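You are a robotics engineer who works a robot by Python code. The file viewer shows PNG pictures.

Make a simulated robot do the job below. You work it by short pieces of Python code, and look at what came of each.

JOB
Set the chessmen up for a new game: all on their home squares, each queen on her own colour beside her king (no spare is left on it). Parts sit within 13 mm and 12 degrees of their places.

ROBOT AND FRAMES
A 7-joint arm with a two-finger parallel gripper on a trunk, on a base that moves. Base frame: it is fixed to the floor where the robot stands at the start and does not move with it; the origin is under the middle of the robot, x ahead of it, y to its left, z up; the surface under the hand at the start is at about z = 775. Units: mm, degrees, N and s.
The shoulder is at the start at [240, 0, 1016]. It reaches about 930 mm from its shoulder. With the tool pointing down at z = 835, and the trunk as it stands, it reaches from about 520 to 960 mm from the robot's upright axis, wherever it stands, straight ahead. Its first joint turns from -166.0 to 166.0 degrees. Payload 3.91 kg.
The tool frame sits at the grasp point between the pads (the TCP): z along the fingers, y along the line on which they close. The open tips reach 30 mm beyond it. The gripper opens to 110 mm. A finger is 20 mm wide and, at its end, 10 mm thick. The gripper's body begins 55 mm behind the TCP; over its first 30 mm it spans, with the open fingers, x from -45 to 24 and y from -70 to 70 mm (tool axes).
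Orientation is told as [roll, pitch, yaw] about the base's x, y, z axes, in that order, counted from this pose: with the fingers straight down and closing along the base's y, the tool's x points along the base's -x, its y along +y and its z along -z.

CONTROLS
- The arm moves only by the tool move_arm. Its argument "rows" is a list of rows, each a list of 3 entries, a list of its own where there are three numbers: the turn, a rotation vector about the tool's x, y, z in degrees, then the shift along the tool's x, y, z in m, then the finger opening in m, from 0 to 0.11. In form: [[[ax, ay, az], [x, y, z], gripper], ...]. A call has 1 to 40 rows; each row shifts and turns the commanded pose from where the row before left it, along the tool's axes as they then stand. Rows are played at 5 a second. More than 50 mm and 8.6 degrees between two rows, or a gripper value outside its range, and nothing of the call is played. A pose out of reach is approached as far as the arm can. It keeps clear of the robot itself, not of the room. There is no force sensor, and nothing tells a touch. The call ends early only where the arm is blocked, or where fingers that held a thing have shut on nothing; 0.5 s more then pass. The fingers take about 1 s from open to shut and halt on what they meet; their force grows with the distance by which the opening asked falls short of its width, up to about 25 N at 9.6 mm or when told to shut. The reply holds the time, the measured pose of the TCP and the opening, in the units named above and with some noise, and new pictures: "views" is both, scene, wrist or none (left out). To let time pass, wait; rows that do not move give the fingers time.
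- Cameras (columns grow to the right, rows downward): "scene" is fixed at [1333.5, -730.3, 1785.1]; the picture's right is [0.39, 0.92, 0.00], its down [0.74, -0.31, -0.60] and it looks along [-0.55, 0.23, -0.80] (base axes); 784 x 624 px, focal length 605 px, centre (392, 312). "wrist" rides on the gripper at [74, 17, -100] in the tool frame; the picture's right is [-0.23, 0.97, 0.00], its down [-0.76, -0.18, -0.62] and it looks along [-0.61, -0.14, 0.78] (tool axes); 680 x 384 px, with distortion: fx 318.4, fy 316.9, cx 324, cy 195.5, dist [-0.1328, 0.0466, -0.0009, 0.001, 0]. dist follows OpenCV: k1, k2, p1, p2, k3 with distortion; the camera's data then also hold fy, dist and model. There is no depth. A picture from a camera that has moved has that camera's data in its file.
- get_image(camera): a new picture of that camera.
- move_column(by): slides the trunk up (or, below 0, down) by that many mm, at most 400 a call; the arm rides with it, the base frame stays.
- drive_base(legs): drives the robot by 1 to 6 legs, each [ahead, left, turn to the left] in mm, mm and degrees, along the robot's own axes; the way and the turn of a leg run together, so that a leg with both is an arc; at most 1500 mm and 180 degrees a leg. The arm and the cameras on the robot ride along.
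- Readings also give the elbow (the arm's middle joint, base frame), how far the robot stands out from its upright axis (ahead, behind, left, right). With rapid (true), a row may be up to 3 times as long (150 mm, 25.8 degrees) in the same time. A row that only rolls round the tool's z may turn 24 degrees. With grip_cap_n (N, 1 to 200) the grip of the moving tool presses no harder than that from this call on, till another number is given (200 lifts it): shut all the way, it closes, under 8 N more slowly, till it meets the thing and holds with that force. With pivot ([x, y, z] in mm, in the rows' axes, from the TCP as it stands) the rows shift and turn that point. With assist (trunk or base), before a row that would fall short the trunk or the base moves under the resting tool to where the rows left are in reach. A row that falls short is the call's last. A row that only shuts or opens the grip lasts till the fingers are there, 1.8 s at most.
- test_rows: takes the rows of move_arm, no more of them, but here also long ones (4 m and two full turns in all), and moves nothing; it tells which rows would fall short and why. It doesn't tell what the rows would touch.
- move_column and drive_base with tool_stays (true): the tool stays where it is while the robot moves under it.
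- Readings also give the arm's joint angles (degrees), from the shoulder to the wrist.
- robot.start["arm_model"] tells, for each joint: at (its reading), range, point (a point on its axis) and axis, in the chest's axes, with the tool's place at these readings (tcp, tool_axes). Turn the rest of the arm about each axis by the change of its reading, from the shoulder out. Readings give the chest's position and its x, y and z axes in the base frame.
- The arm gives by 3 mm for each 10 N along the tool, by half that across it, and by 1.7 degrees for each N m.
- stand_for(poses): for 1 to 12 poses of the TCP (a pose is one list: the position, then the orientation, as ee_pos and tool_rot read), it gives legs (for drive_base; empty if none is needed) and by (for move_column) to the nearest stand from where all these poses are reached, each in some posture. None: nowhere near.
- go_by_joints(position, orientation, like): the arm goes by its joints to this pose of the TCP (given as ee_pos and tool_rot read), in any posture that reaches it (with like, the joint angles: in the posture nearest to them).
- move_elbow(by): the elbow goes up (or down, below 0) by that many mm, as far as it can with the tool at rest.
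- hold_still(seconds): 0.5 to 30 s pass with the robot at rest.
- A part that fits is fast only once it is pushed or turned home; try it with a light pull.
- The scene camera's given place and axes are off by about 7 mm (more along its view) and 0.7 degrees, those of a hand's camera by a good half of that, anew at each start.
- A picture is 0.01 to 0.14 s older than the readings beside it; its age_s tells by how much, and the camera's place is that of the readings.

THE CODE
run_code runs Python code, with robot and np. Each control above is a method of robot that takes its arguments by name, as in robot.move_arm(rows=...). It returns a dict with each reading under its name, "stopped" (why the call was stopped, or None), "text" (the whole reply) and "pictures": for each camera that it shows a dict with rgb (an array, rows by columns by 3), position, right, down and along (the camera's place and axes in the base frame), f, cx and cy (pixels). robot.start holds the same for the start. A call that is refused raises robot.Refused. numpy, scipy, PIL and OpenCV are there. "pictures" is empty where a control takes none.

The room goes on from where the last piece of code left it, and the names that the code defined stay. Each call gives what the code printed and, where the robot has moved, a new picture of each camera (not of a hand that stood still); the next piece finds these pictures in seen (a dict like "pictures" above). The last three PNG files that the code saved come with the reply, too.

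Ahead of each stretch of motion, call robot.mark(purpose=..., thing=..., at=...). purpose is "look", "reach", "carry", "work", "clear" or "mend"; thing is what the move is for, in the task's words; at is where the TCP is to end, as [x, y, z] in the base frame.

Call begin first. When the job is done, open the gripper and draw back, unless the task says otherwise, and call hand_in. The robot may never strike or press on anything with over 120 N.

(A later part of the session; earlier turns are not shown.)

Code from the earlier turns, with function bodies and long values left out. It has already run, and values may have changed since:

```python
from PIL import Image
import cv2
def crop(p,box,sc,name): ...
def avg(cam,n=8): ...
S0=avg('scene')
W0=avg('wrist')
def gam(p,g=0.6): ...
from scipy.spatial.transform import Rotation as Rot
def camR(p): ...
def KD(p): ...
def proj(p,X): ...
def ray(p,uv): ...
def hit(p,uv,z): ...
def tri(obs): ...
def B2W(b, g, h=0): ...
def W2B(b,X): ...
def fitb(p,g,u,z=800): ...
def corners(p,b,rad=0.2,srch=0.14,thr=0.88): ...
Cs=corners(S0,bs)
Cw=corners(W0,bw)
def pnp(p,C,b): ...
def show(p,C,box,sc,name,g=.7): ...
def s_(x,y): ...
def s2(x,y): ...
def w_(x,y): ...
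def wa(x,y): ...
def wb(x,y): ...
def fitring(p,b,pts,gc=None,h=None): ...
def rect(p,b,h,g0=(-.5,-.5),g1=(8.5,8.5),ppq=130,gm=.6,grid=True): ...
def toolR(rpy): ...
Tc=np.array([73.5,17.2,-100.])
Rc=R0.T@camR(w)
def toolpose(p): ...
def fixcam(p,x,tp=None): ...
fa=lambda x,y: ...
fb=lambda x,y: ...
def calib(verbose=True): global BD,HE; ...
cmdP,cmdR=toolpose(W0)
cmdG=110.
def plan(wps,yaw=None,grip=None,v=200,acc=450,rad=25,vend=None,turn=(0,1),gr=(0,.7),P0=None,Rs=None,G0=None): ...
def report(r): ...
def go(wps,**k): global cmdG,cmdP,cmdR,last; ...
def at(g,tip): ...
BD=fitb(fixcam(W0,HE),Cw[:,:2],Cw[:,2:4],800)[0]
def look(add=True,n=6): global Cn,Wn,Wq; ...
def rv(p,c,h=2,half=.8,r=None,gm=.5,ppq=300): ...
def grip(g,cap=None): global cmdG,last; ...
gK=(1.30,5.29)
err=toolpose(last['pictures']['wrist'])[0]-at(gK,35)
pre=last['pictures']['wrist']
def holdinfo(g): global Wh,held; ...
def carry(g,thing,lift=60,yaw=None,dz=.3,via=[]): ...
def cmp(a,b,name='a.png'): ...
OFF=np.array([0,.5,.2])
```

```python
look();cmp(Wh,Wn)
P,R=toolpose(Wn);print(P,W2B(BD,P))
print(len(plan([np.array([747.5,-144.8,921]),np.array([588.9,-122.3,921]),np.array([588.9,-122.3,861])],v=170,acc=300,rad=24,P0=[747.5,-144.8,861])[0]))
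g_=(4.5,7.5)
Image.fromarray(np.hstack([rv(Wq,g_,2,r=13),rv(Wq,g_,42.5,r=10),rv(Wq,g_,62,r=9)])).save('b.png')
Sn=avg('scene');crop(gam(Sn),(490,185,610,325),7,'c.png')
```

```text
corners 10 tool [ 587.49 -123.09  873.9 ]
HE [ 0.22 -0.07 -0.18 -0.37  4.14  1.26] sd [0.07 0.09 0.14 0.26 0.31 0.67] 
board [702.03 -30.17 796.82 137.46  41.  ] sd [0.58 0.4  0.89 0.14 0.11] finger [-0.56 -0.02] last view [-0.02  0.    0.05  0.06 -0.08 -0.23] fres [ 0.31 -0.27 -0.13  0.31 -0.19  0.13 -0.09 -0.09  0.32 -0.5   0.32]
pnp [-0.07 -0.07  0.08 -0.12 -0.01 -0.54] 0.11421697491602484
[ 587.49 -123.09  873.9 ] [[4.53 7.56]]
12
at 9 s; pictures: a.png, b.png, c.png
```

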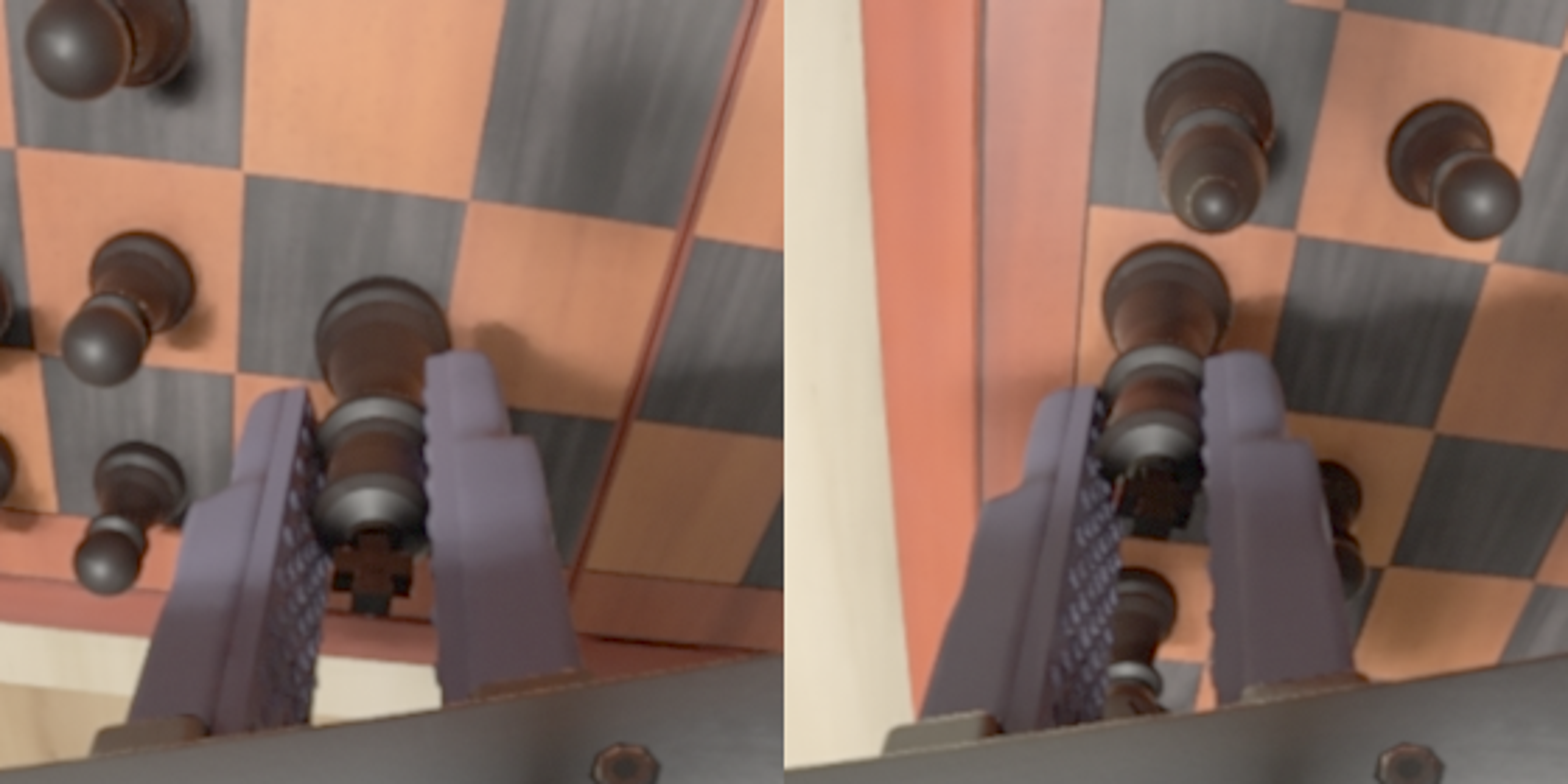

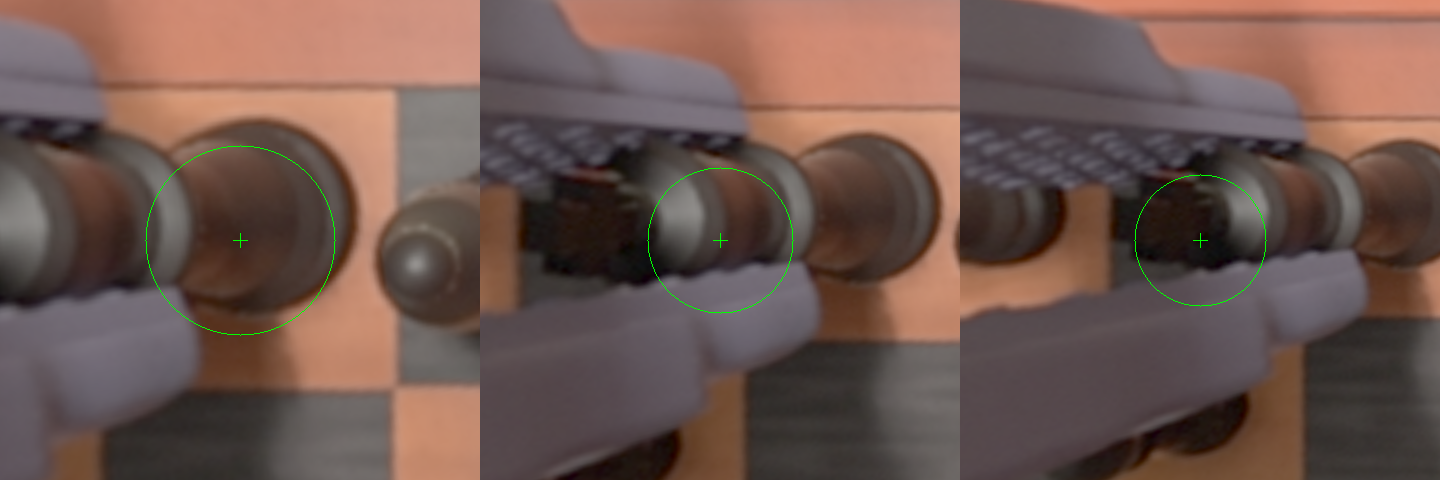

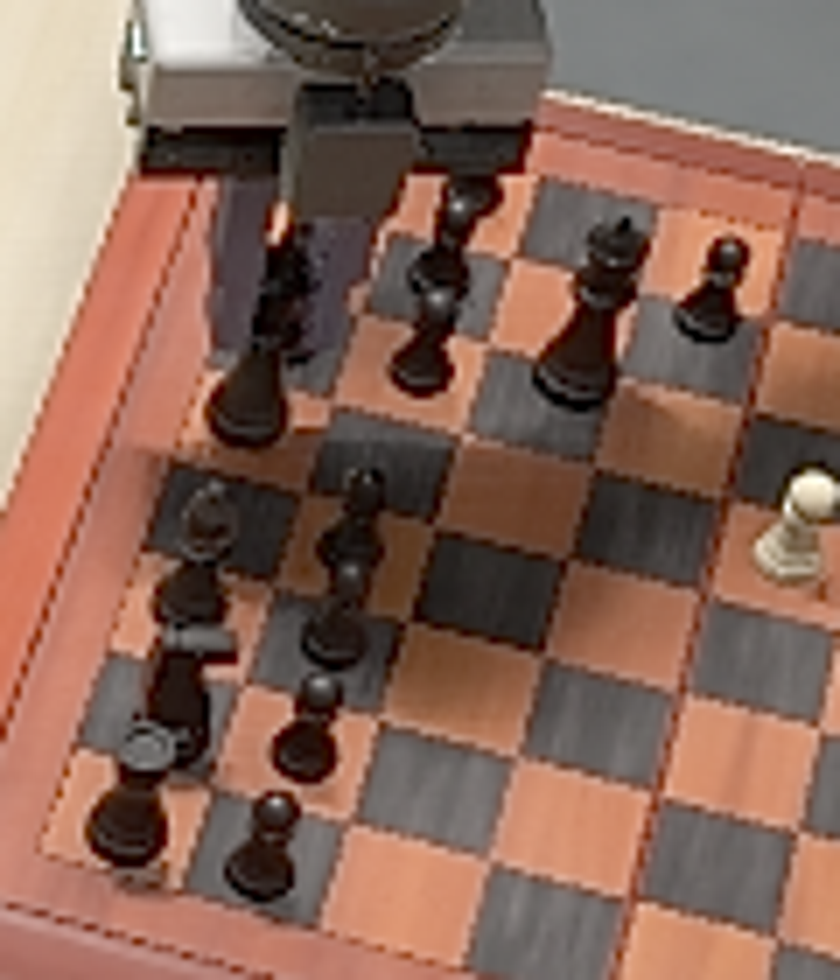

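```python
Sp=pnp(S0,Cs,BD)[0]
def scene():
    global Sq
    Sq=dict(Sp);Sq['rgb']=avg('scene')['rgb'];return Sq
scene();g_=(4.57,7.585)
C2=corners(Sq,BD);print(len(C2),np.mean(C2[:,2:4]-proj(Sq,B2W(BD,C2[:,:2])),0))
gQ=(5.8,5.3)
Image.fromarray(np.vstack([np.hstack([rv(p,gg,2,r=13),rv(p,gg,42,r=10),rv(p,gg,61,r=9)]) for p,gg in((Wq,g_),(Sq,g_),(Wq,gQ))])).save('b.png')
```

```text
42 [0.   0.01]
at 9 s; pictures: b.png
```

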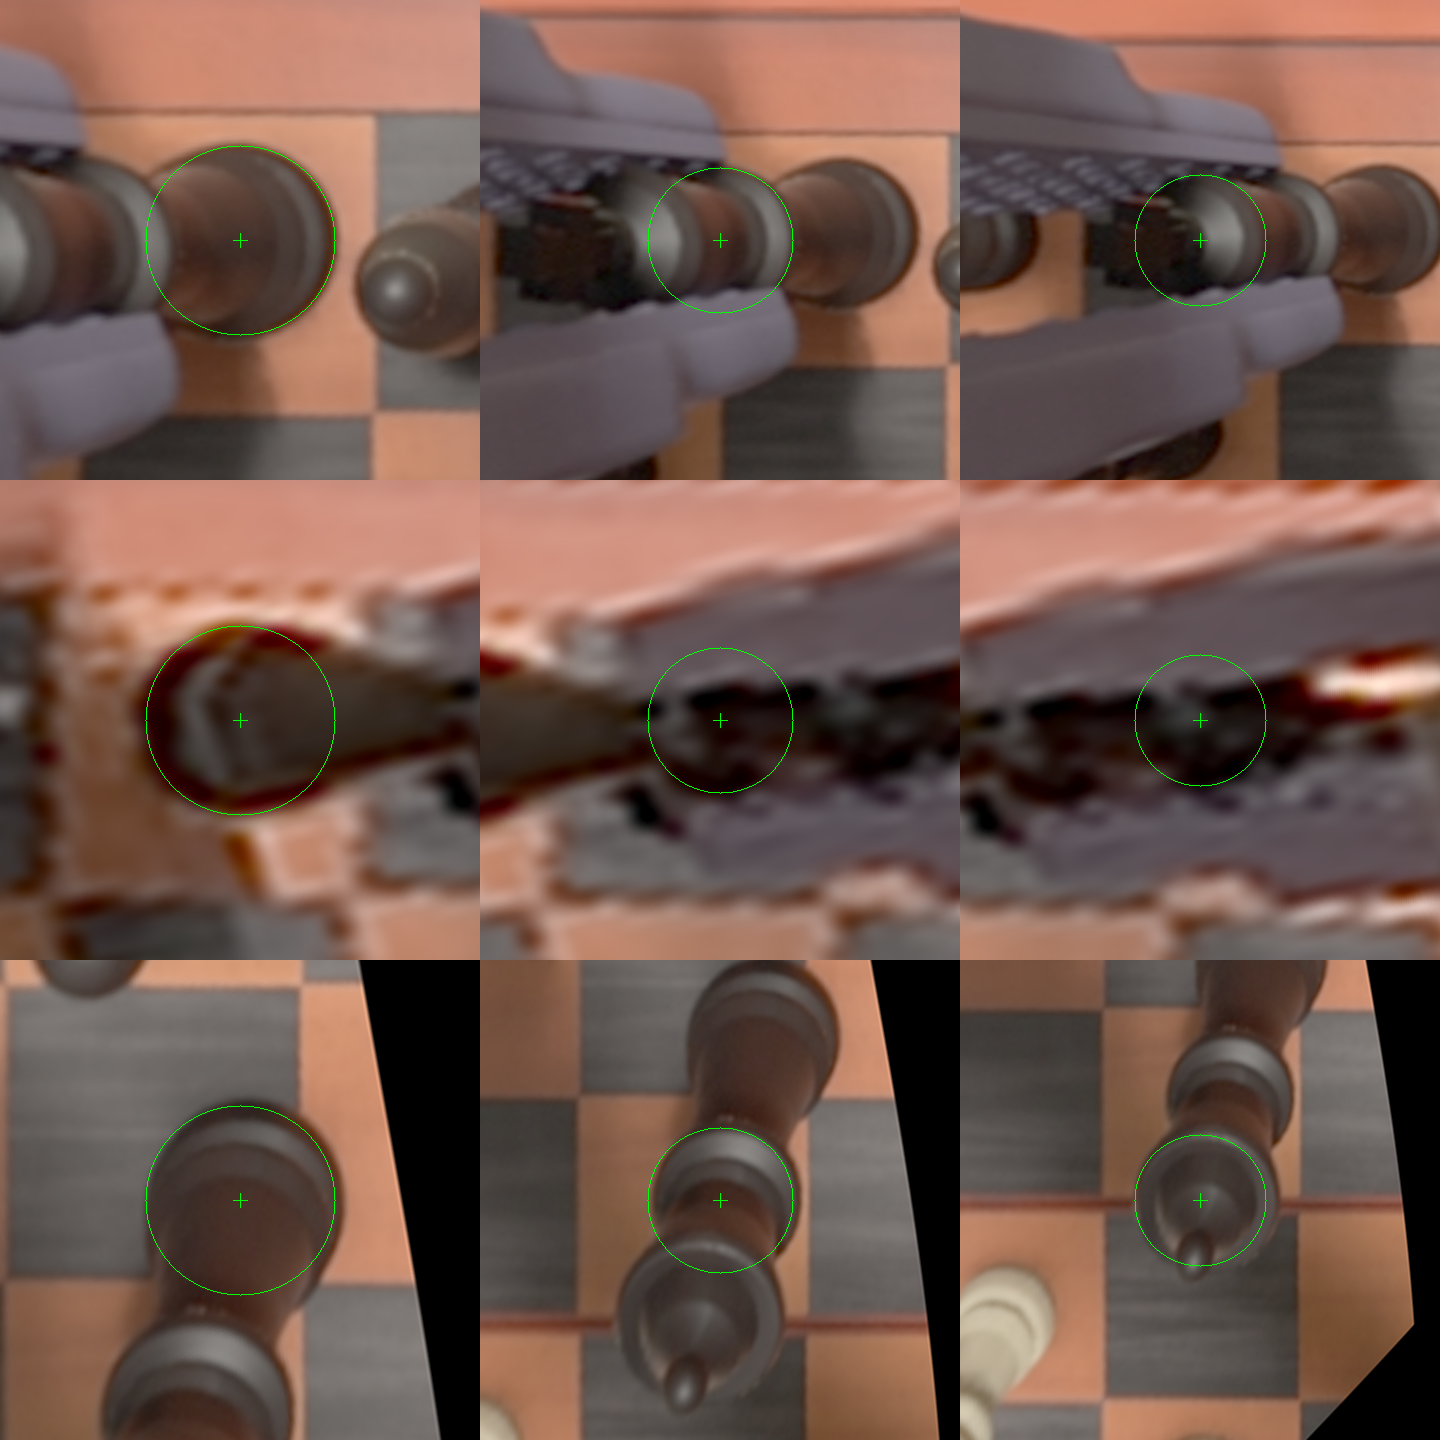

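```python
P,R=toolpose(Wn);cmdP=P-OFF;cmdR=R
robot.mark(purpose='clear',thing='black king',at=(cmdP+[0,0,55]).tolist())
grip(36)
gQ=(5.82,5.3)
def reach(g,tip,thing,yaw=None,gap=None,top=102,gr=(.3,.65)):
    T=at(g,tip)-OFF;z=BD[2]+30+top
    robot.mark(purpose='reach',thing=thing,at=T.tolist())
    W=[np.r_[cmdP[:2],z],np.r_[T[:2],z],T]
    l1=z-cmdP[2];l2=np.linalg.norm(W[1]-W[0]);l3=z-T[2];L=l1+l2+l3
    tr=(max(0,l1-25)/L,(l1+l2+25)/L)
    go(W,yaw=yaw,grip=gap,v=160,acc=250,rad=22,turn=tr,gr=tr)
reach(gQ,32,'black queen',yaw=-22)
look();print(toolpose(Wn)[0]-at(gQ,32))
Image.fromarray(np.hstack([rv(Wq,gQ,2,r=13),rv(Wq,gQ,42,r=10),rv(Wq,gQ,61,r=10)])).save('b.png')
```

```text
stopped None t 9.3 ee [587.6, -124.4, 875.0] [0.1, 0.1, -21.9] gap 35.9 cmd [ 587.49 -123.59  873.7 ] J [-45.6, 98.2, 83.2, 128.7, 79.3, 90.3, 118.2] elbow [514.3, 231.0, 1072.4]
  tool by camera [ 587.93 -123.88  874.2 ]
stopped None t 12.0 ee [612.3, -20.0, 859.3] [0.0, -0.4, -22.0] gap 35.9 cmd [611.02 -19.49 858.62] J [-61.7, 93.2, 83.4, 128.9, 83.7, 92.8, 134.4] elbow [443.1, 298.0, 1040.2]
  tool by camera [613.83 -20.13 859.01]
corners 14 tool [613.83 -20.13 859.01]
HE [ 0.27 -0.1  -0.09 -0.41  4.36  1.36] sd [0.06 0.08 0.14 0.25 0.3  0.66] 
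board [702.24 -30.67 797.36 137.37  40.87] sd [0.58 0.36 0.83 0.14 0.1 ] finger [-0.57 -0.03] last view [-0.01  0.02  0.02 -0.95  0.38 -0.14] fres [ 0.29 -0.14 -0.11  0.34 -0.16 -0.1  -0.08 -0.1   0.21 -0.44  0.47]
pnp [-0.02  0.04  0.02 -0.87  0.42 -0.08] 0.18279500846305696
[ 2.31 -0.75 -0.35]
at 12 s; pictures: scene, wrist, b.png
```

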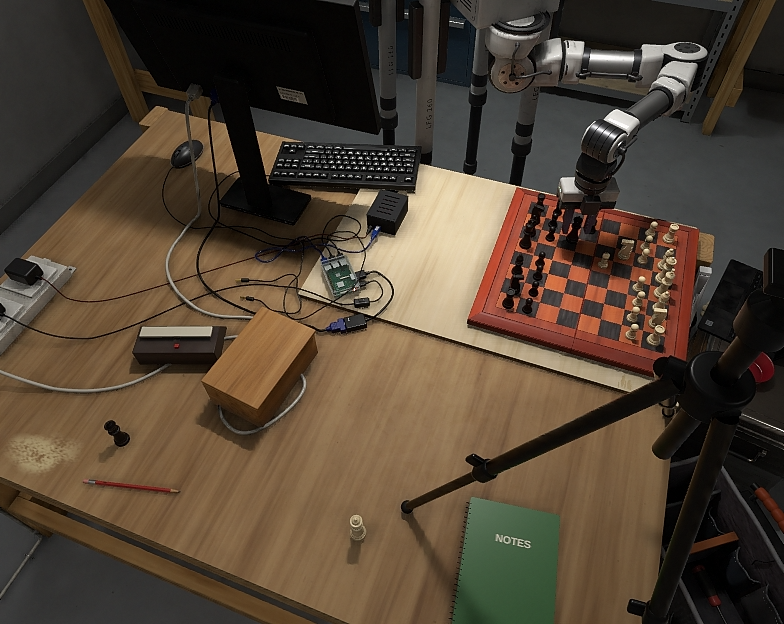

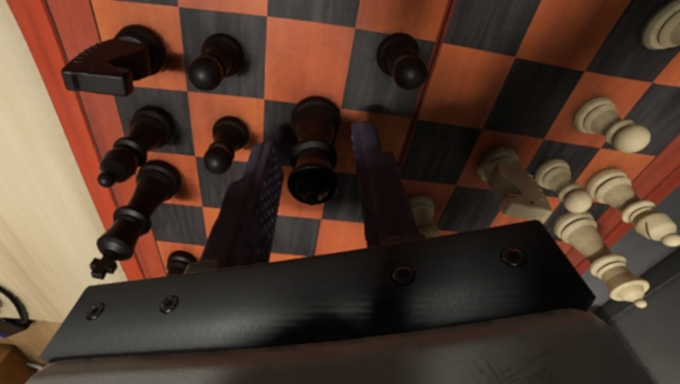

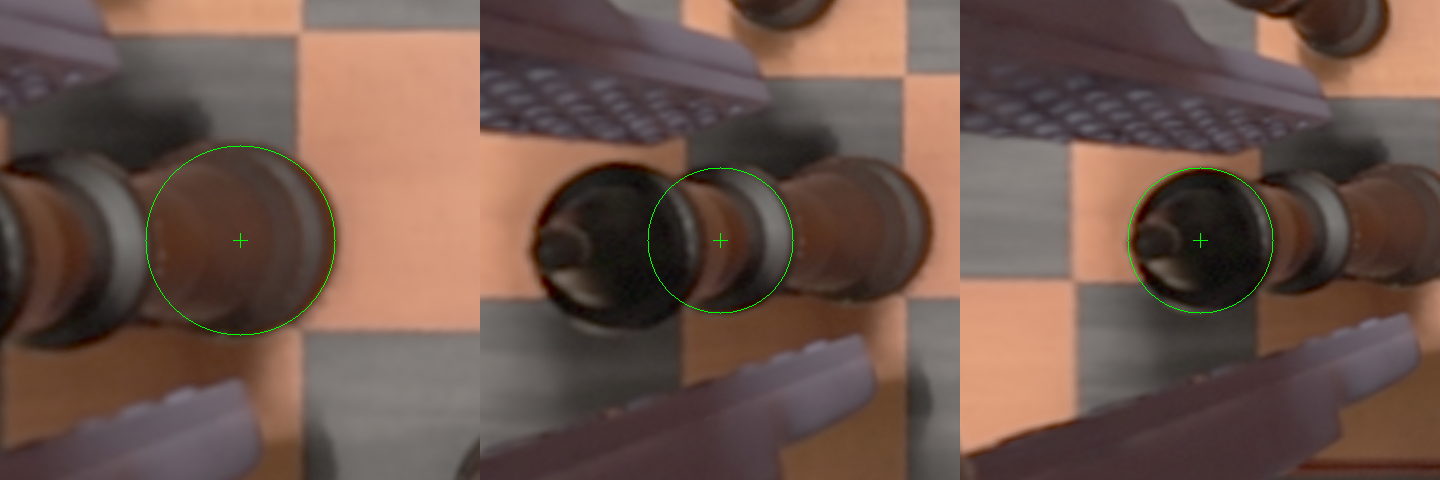

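```python
def grip(g,cap=None,wait=0):
    global cmdG,last
    k={} if cap is None else dict(grip_cap_n=cap)
    last=robot.move_arm(rows=[[[0,0,0],[0,0,0],g/1000]]*(1+wait),views='wrist',**k);cmdG=g;report(last)
pre=Wn
grip(0,20,2)
look(False);cmp(pre,Wn)
gP=(6.78,4.48)
Image.fromarray(np.hstack([rv(Wq,gP,2,r=10),rv(Wq,gP,31,r=7),rv(Sq,gP,2,r=10)])).save('b.png')
```

```text
stopped None t 13.6 ee [611.8, -19.8, 859.4] [0.0, -0.3, -21.8] gap 19.3 cmd [611.02 -19.49 858.62] J [-61.8, 93.2, 83.4, 129.0, 83.6, 92.8, 134.4] elbow [443.1, 298.0, 1040.2]
  tool by camera [610.95 -18.58 858.85]
corners 15 tool [610.95 -18.58 858.85]
pnp [ 0.02  0.01 -0.01  1.43 -1.    0.13] 0.18582045722064836
at 14 s; pictures: scene, wrist, a.png, b.png
```

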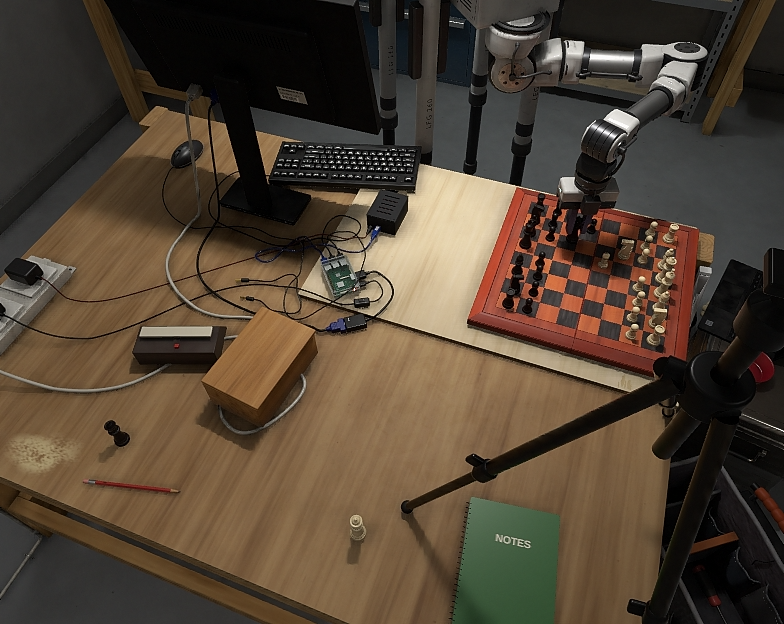

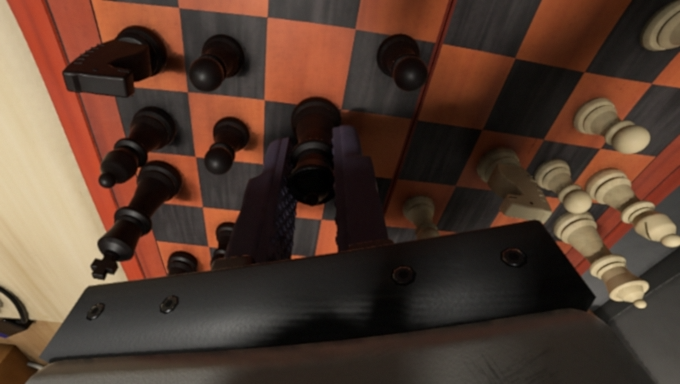

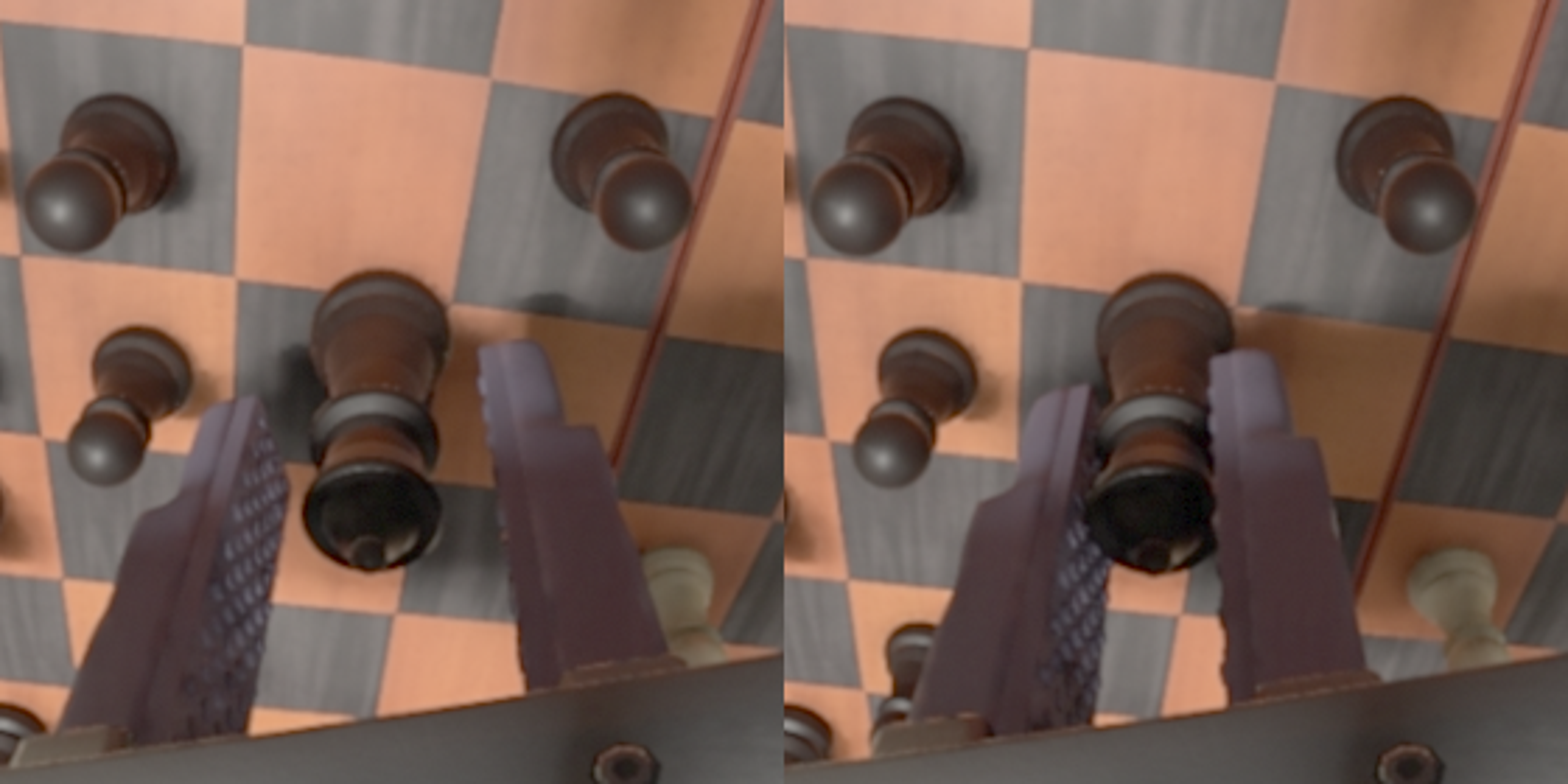

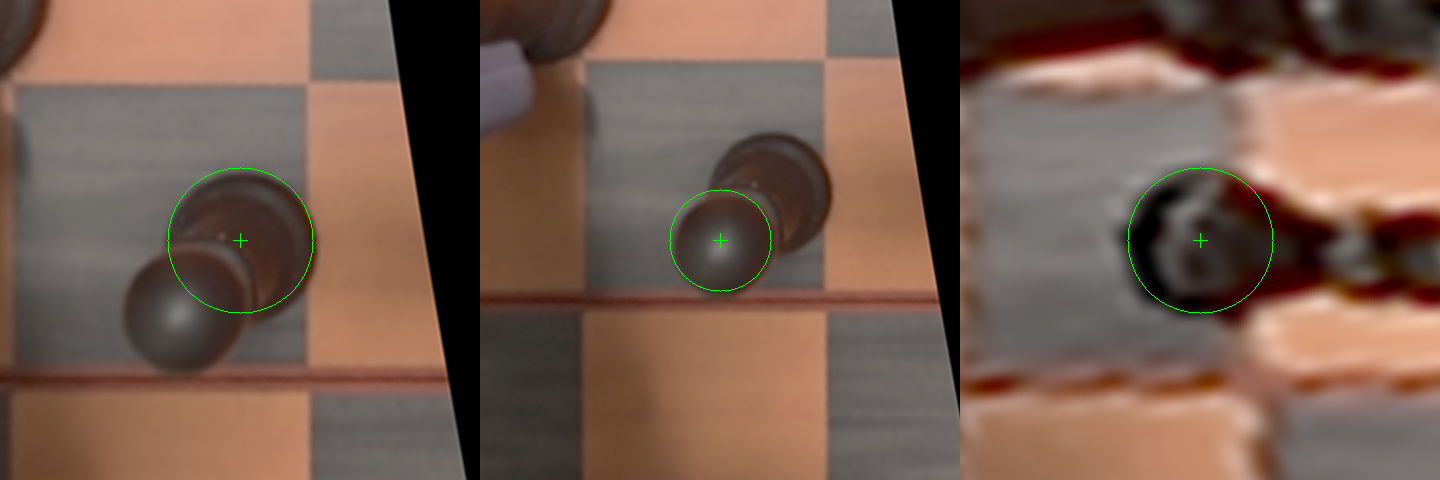

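```python
def truetool(q=None):
    q=Wq if q is None else q
    R=camR(q)@Rc.T@Rot.from_rotvec(np.radians(HE[:3])).as_matrix().T
    return q['position']-R@(Tc+HE[3:6]),R
def holdinfo(g):
    global held,Wh
    P,R=truetool();held=R.T@(B2W(BD,g)[0]-P);Wh=Wn;print('base of piece in tool',held,'true-cmd',P-cmdP)
def carry(g,thing,lift=62,yaw=None,stop=18,via=[]):
    global TG
    R=cmdR if yaw is None else toolR([0,0,yaw])
    T=B2W(BD,g)[0]-R@(held*[1,0,1])-OFF;TG=T
    robot.mark(purpose='carry',thing=thing,at=T.tolist())
    V=[np.r_[B2W(BD,v)[0][:2],T[2]+lift] for v in via]
    go([cmdP+[0,0,lift]]+V+[T+[0,0,lift],T+[0,0,stop]],yaw=yaw,v=150,acc=220,rad=22,turn=(.25,.85))
    look();cmp(Wh,Wn);P,R=truetool();X=P+R@held
    print('base now',W2B(BD,X),'height',X[2]-BD[2],'true-cmd',P-cmdP)
holdinfo(gQ);OFF=np.array([.3,-.3,.2])
carry((3.5,7.5),'black queen',via=[(3.75,6.4)])
```

```text
base of piece in tool [ 1.18 -0.15 61.58] true-cmd [ 1.33 -0.06  0.33]
stopped None t 16.5 ee [621.2, -150.8, 877.2] [-0.1, -0.4, -22.0] gap 19.3 cmd [ 621.18 -149.91  876.74] J [-39.9, 97.9, 83.9, 121.5, 80.4, 90.8, 119.8] elbow [535.5, 202.8, 1068.5]
  tool by camera [ 620.5  -149.63  875.63]
corners 15 tool [ 620.5  -149.63  875.63]
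HE [ 0.28 -0.11 -0.07 -0.41  4.41  1.39] sd [0.05 0.07 0.14 0.23 0.29 0.65] 
board [702.17 -30.5  797.06 137.34  40.9 ] sd [0.55 0.36 0.85 0.14 0.11] finger [-0.57 -0.03] last view [-0.02 -0.03  0.01  1.15 -0.78  1.09] fres [ 0.26 -0.11 -0.12  0.36 -0.19 -0.15 -0.08 -0.1   0.16 -0.45  0.48]
pnp [-0.13 -0.03  0.01  1.   -0.45  1.25] 0.12957675386262263
base now [[3.48 7.5 ]] height 18.376447968878097 true-cmd [ 0.39 -0.38  0.29]
at 17 s; pictures: scene, wrist, a.png
```

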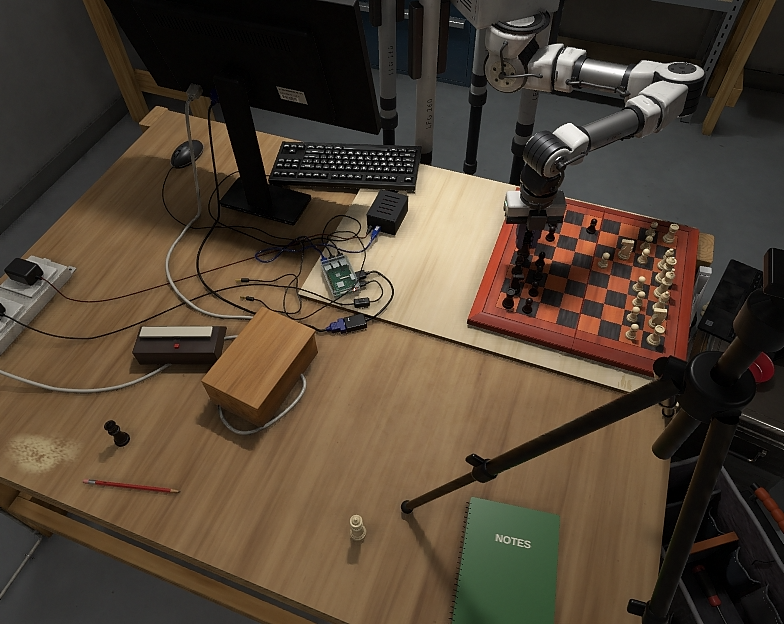

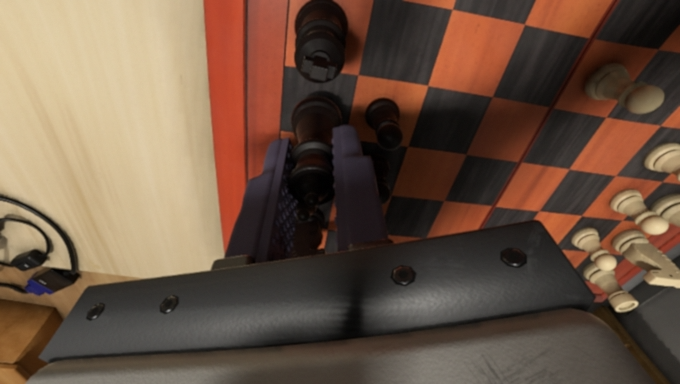

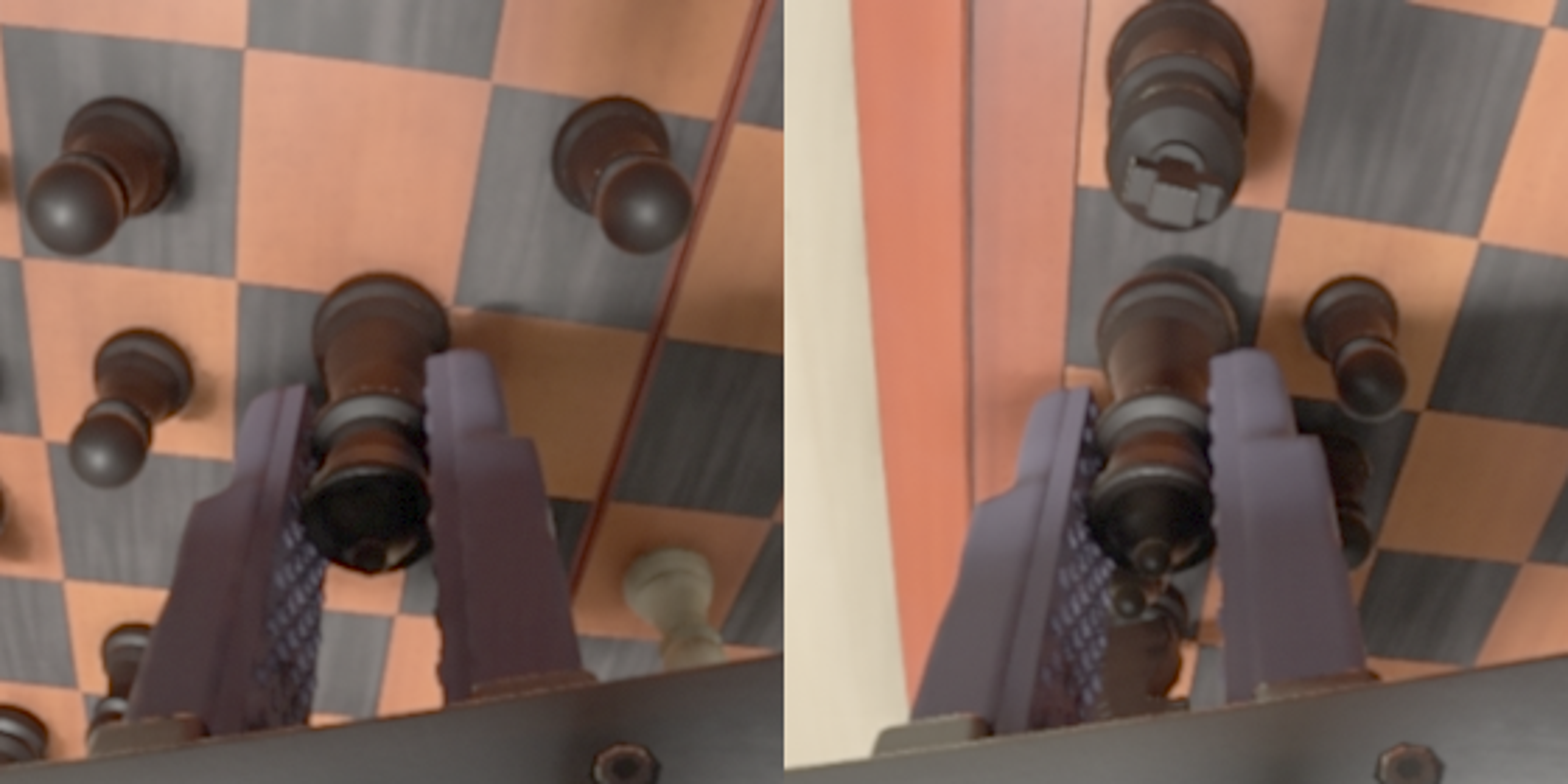

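```python
def setdown(g,thing,gap,slip=0,dz=.2):
    P,R=truetool();X=P+R@held;d=B2W(BD,g)[0]-X;d[2]+=dz+slip
    if np.linalg.norm(d[:2])<1.5: d[:2]=0
    robot.mark(purpose='carry',thing=thing,at=(cmdP+d).tolist())
    go([cmdP+d],v=60,acc=200)
    robot.mark(purpose='clear',thing=thing,at=(cmdP+[0,0,60]).tolist())
    grip(gap)
def chk(g,rings):
    look();P,R=truetool();print('piece in tool',R.T@(B2W(BD,g)[0]-P))
    Image.fromarray(np.hstack([rv(Wq,g,h,r=r) for h,r in rings])).save('b.png')
setdown((3.5,7.5),'black queen',29)
gP=(6.78,4.47)
reach(gP,15,'black pawn',yaw=12,top=100)
chk(gP,[(2,10),(31,7)])
```

```text
stopped None t 17.7 ee [622.1, -149.6, 859.4] [0.0, -0.4, -21.9] gap 19.3 cmd [ 621.18 -149.91  858.56] J [-39.9, 96.7, 86.1, 121.8, 82.6, 89.5, 119.8] elbow [537.5, 202.3, 1059.9]
  tool by camera [ 622.39 -150.69  859.21]
stopped None t 18.4 ee [622.1, -149.6, 859.3] [0.0, -0.5, -22.1] gap 28.9 cmd [ 621.18 -149.91  858.56] J [-39.9, 96.7, 86.1, 121.9, 82.6, 89.5, 119.8] elbow [537.5, 202.3, 1059.9]
  tool by camera [ 622.28 -150.69  859.21]
stopped None t 22.1 ee [606.8, 31.3, 844.0] [-0.1, -0.4, 12.0] gap 28.9 cmd [605.22  32.72 841.86] J [-70.2, 93.9, 86.4, 130.1, 85.1, 90.0, 108.0] elbow [395.1, 324.5, 1045.3]
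  tool by camera [606.78  31.15 841.59]
corners 17 tool [606.78  31.15 841.59]
HE [ 0.29 -0.11 -0.08 -0.4   4.42  1.39] sd [0.04 0.06 0.1  0.22 0.22 0.64] 
board [702.3  -30.39 796.58 137.34  40.96] sd [0.45 0.28 0.84 0.1  0.09] finger [-0.57 -0.03] last view [-0.01 -0.01  0.02  0.03 -0.09  0.82] fres [ 0.3  -0.13 -0.08  0.37 -0.15 -0.12 -0.08 -0.07  0.12 -0.48  0.47]
pnp [ 0.01 -0.01  0.03 -0.03 -0.15  0.84] 0.1801986662334748
piece in tool [ 1.16  1.85 45.86]
at 22 s; pictures: scene, wrist, b.png
```

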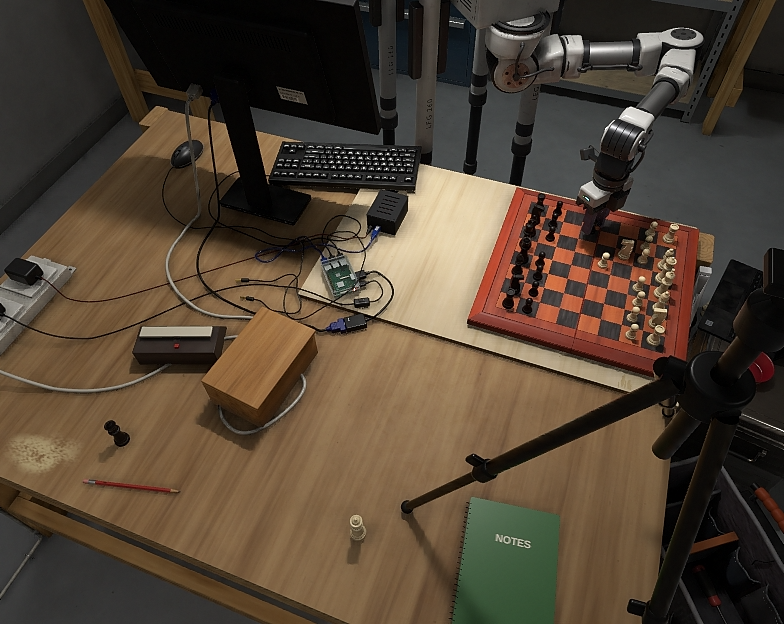

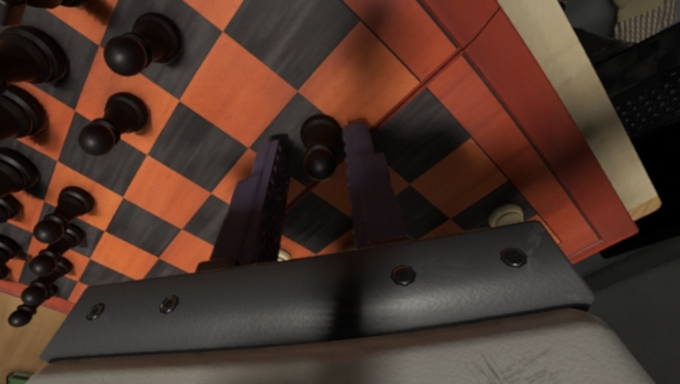

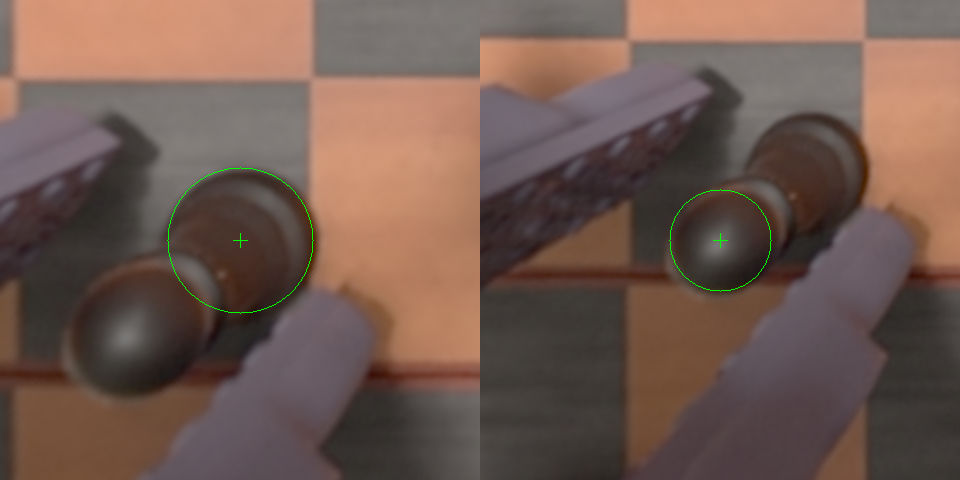

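```python
pre=Wn
grip(0,20,2)
look(False);cmp(pre,Wn);holdinfo(gP)
```

```text
stopped None t 23.4 ee [606.8, 31.3, 844.0] [-0.1, -0.4, 12.0] gap 13.1 cmd [605.22  32.72 841.86] J [-70.2, 93.9, 86.4, 130.1, 85.1, 90.0, 108.0] elbow [395.1, 324.5, 1045.3]
  tool by camera [606.8   31.15 841.6 ]
corners 17 tool [606.8   31.15 841.6 ]
pnp [ 0.01 -0.02  0.03 -0.05 -0.17  0.81] 0.18285557296354754
base of piece in tool [ 1.18  1.87 45.86] true-cmd [ 1.57 -1.68  0.58]
at 23 s; pictures: scene, wrist, a.png
```

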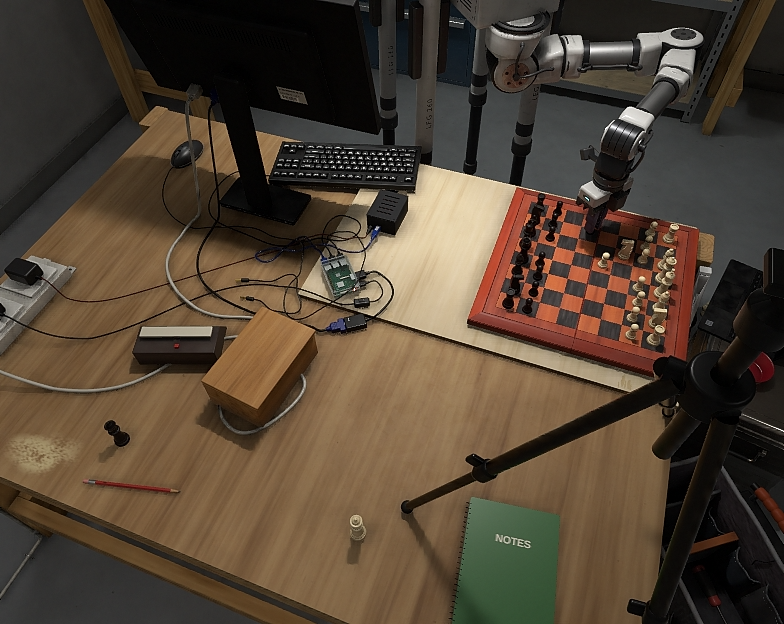

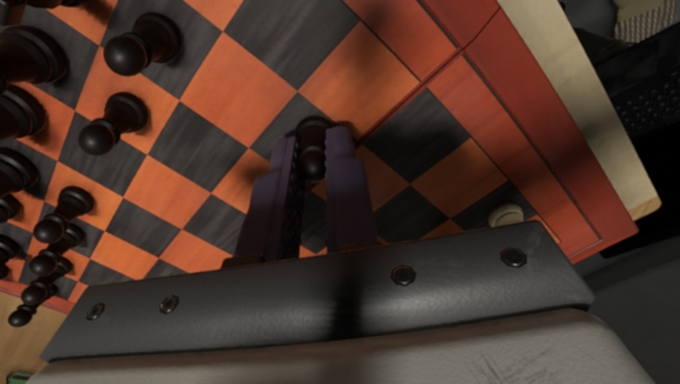

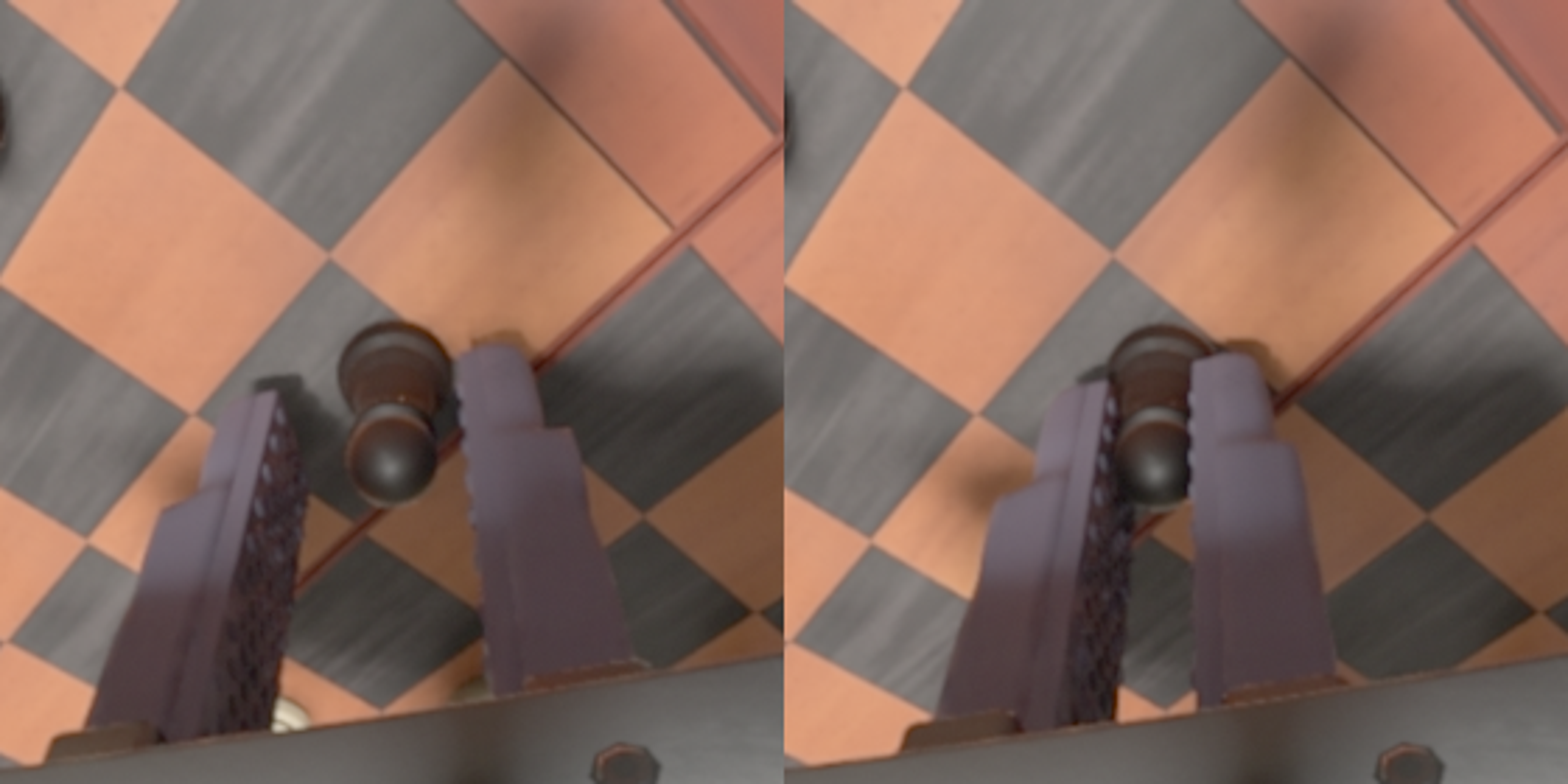

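```python
held[1]=0;OFF=np.array([1.,-.7,.5])
carry((4.5,6.5),'black pawn',lift=50,yaw=38,stop=12)
```

```text
stopped None t 26.2 ee [619.0, -90.6, 854.3] [-0.1, -0.2, 38.2] gap 13.1 cmd [617.77 -90.39 853.94] J [-50.0, 99.9, 87.9, 125.8, 81.2, 85.8, 66.2] elbow [495.7, 248.2, 1076.6]
  tool by camera [619.12 -89.85 854.83]
corners 8 tool [619.12 -89.85 854.83]
HE [ 0.29 -0.11 -0.09 -0.32  4.4   1.34] sd [0.04 0.06 0.1  0.22 0.22 0.65] 
board [701.99 -30.3  797.   137.34  40.92] sd [0.43 0.28 0.81 0.1  0.08] finger [-0.54 -0.03] last view [-0.04 -0.04  0.02  0.39 -1.33 -0.71] fres [ 0.47 -0.13  0.13  0.47 -0.12 -0.02  0.08  0.17  0.04 -0.6   0.39]
pnp [ 0.08 -0.26  0.   -0.22 -1.48 -1.46] 0.11769809258942407
base now [[4.48 6.48]] height 10.878047112805802 true-cmd [ 1.58 -0.79 -0.19]
at 26 s; pictures: scene, wrist, a.png
```

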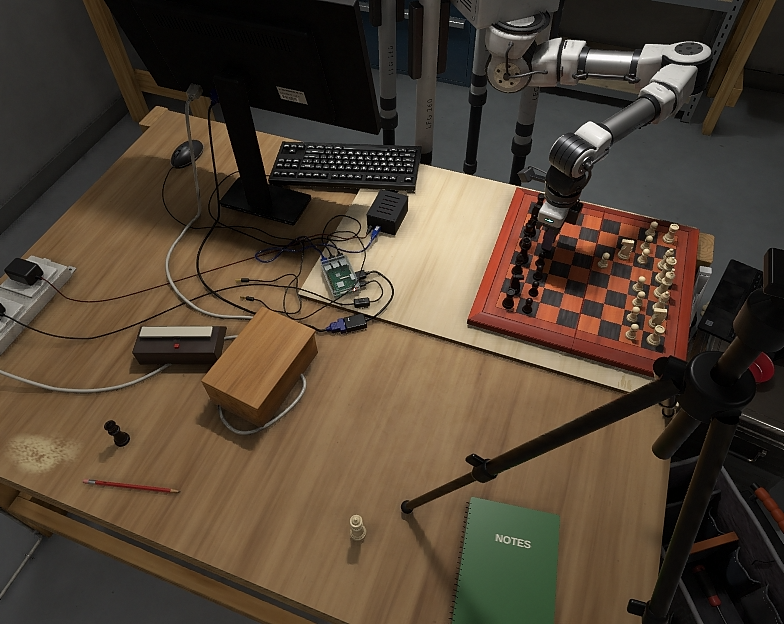

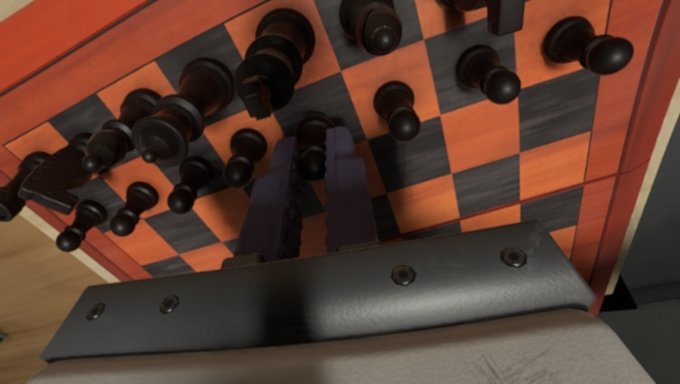

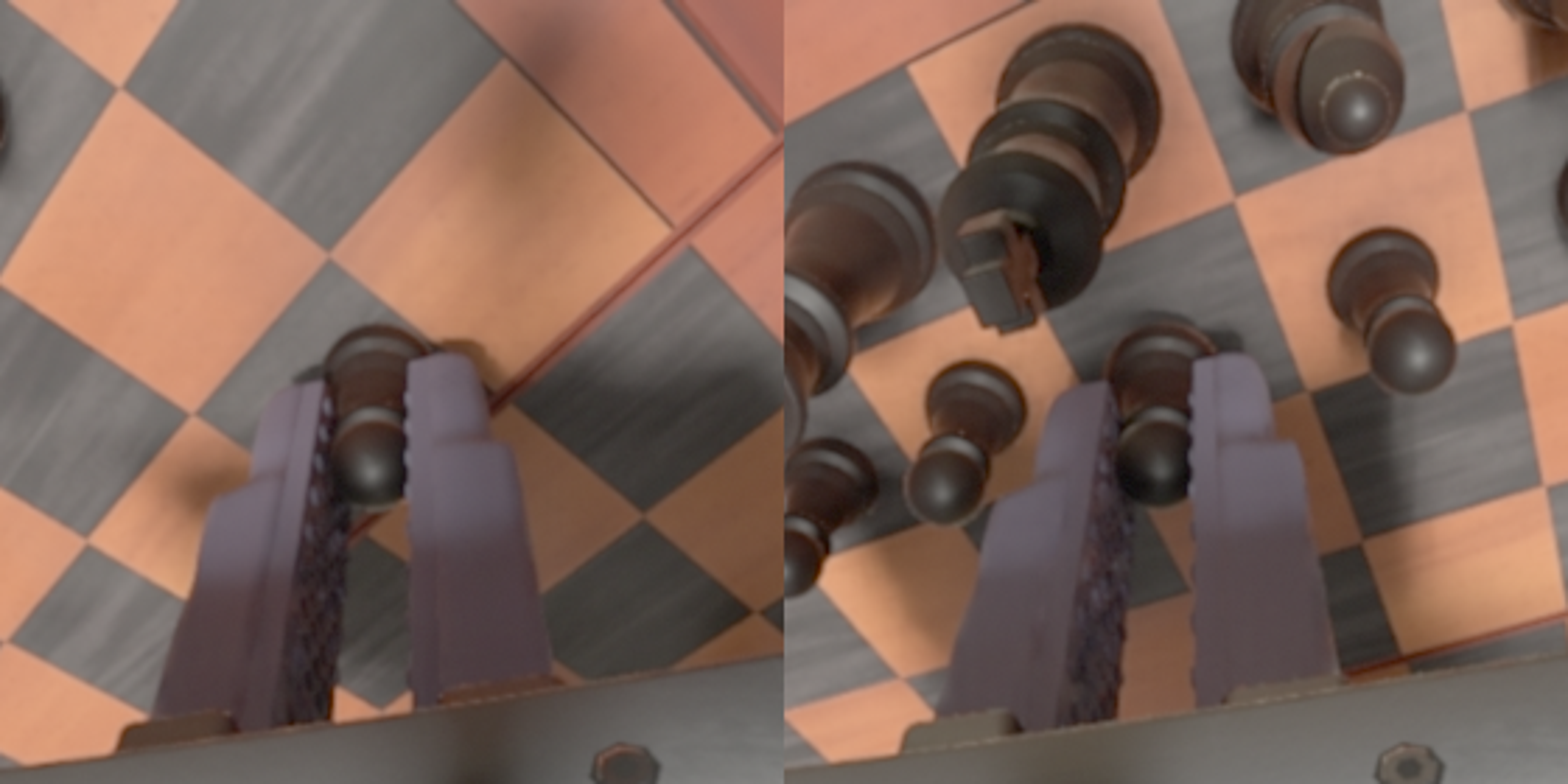

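```python
def setdown(g,thing,gap,z):
    P,R=truetool();X=P+R@held;d=B2W(BD,g)[0]-X;d[2]=z-cmdP[2]
    if np.linalg.norm(d[:2])<1.5: d[:2]=0
    robot.mark(purpose='carry',thing=thing,at=(cmdP+d).tolist())
    go([cmdP+d],v=60,acc=200)
    robot.mark(purpose='clear',thing=thing,at=(cmdP+[0,0,50]).tolist())
    grip(gap)
Wblack=Wq
setdown((4.5,6.5),'black pawn',27,842.1)
gP=(4.53,3.48)
reach(gP,15,'white pawn',yaw=42,top=62)
chk(gP,[(2,10.5),(31,7)])
```

```text
stopped None t 27.1 ee [618.7, -90.1, 842.1] [-0.2, -0.4, 38.1] gap 13.1 cmd [617.77 -90.39 842.1 ] J [-49.9, 99.2, 89.4, 126.1, 82.6, 85.0, 65.8] elbow [496.5, 248.5, 1074.8]
  tool by camera [619.22 -89.83 843.17]
stopped None t 28.1 ee [618.7, -90.2, 842.2] [-0.2, -0.4, 38.1] gap 27.0 cmd [617.77 -90.39 842.1 ] J [-49.9, 99.2, 89.4, 126.1, 82.6, 85.0, 65.8] elbow [496.5, 248.5, 1074.8]
  tool by camera [619.15 -89.97 843.28]
stopped None t 30.6 ee [700.1, 1.1, 843.2] [-0.1, -0.4, 41.8] gap 27.0 cmd [699.46   0.75 841.5 ] J [-56.3, 97.5, 90.2, 112.2, 83.6, 86.9, 82.3] elbow [465.9, 275.9, 1062.4]
  tool by camera [699.    -0.25 843.3 ]
corners 13 tool [699.    -0.25 843.3 ]
HE [ 0.3  -0.12 -0.13 -0.24  4.31  1.36] sd [0.04 0.05 0.1  0.21 0.22 0.65] 
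board [701.74 -30.29 797.06 137.4   40.91] sd [0.41 0.24 0.78 0.1  0.08] finger [-0.52 -0.03] last view [ 0.01 -0.02 -0.03  1.03 -0.02  0.1 ] fres [ 0.56 -0.25  0.23  0.44  0.06  0.13  0.14  0.29  0.07 -0.65  0.37]
pnp [ 0.04 -0.06 -0.03  0.88 -0.08 -0.02] 0.12252688009898909
piece in tool [-0.06  0.2  46.33]
at 31 s; pictures: scene, wrist, b.png
```

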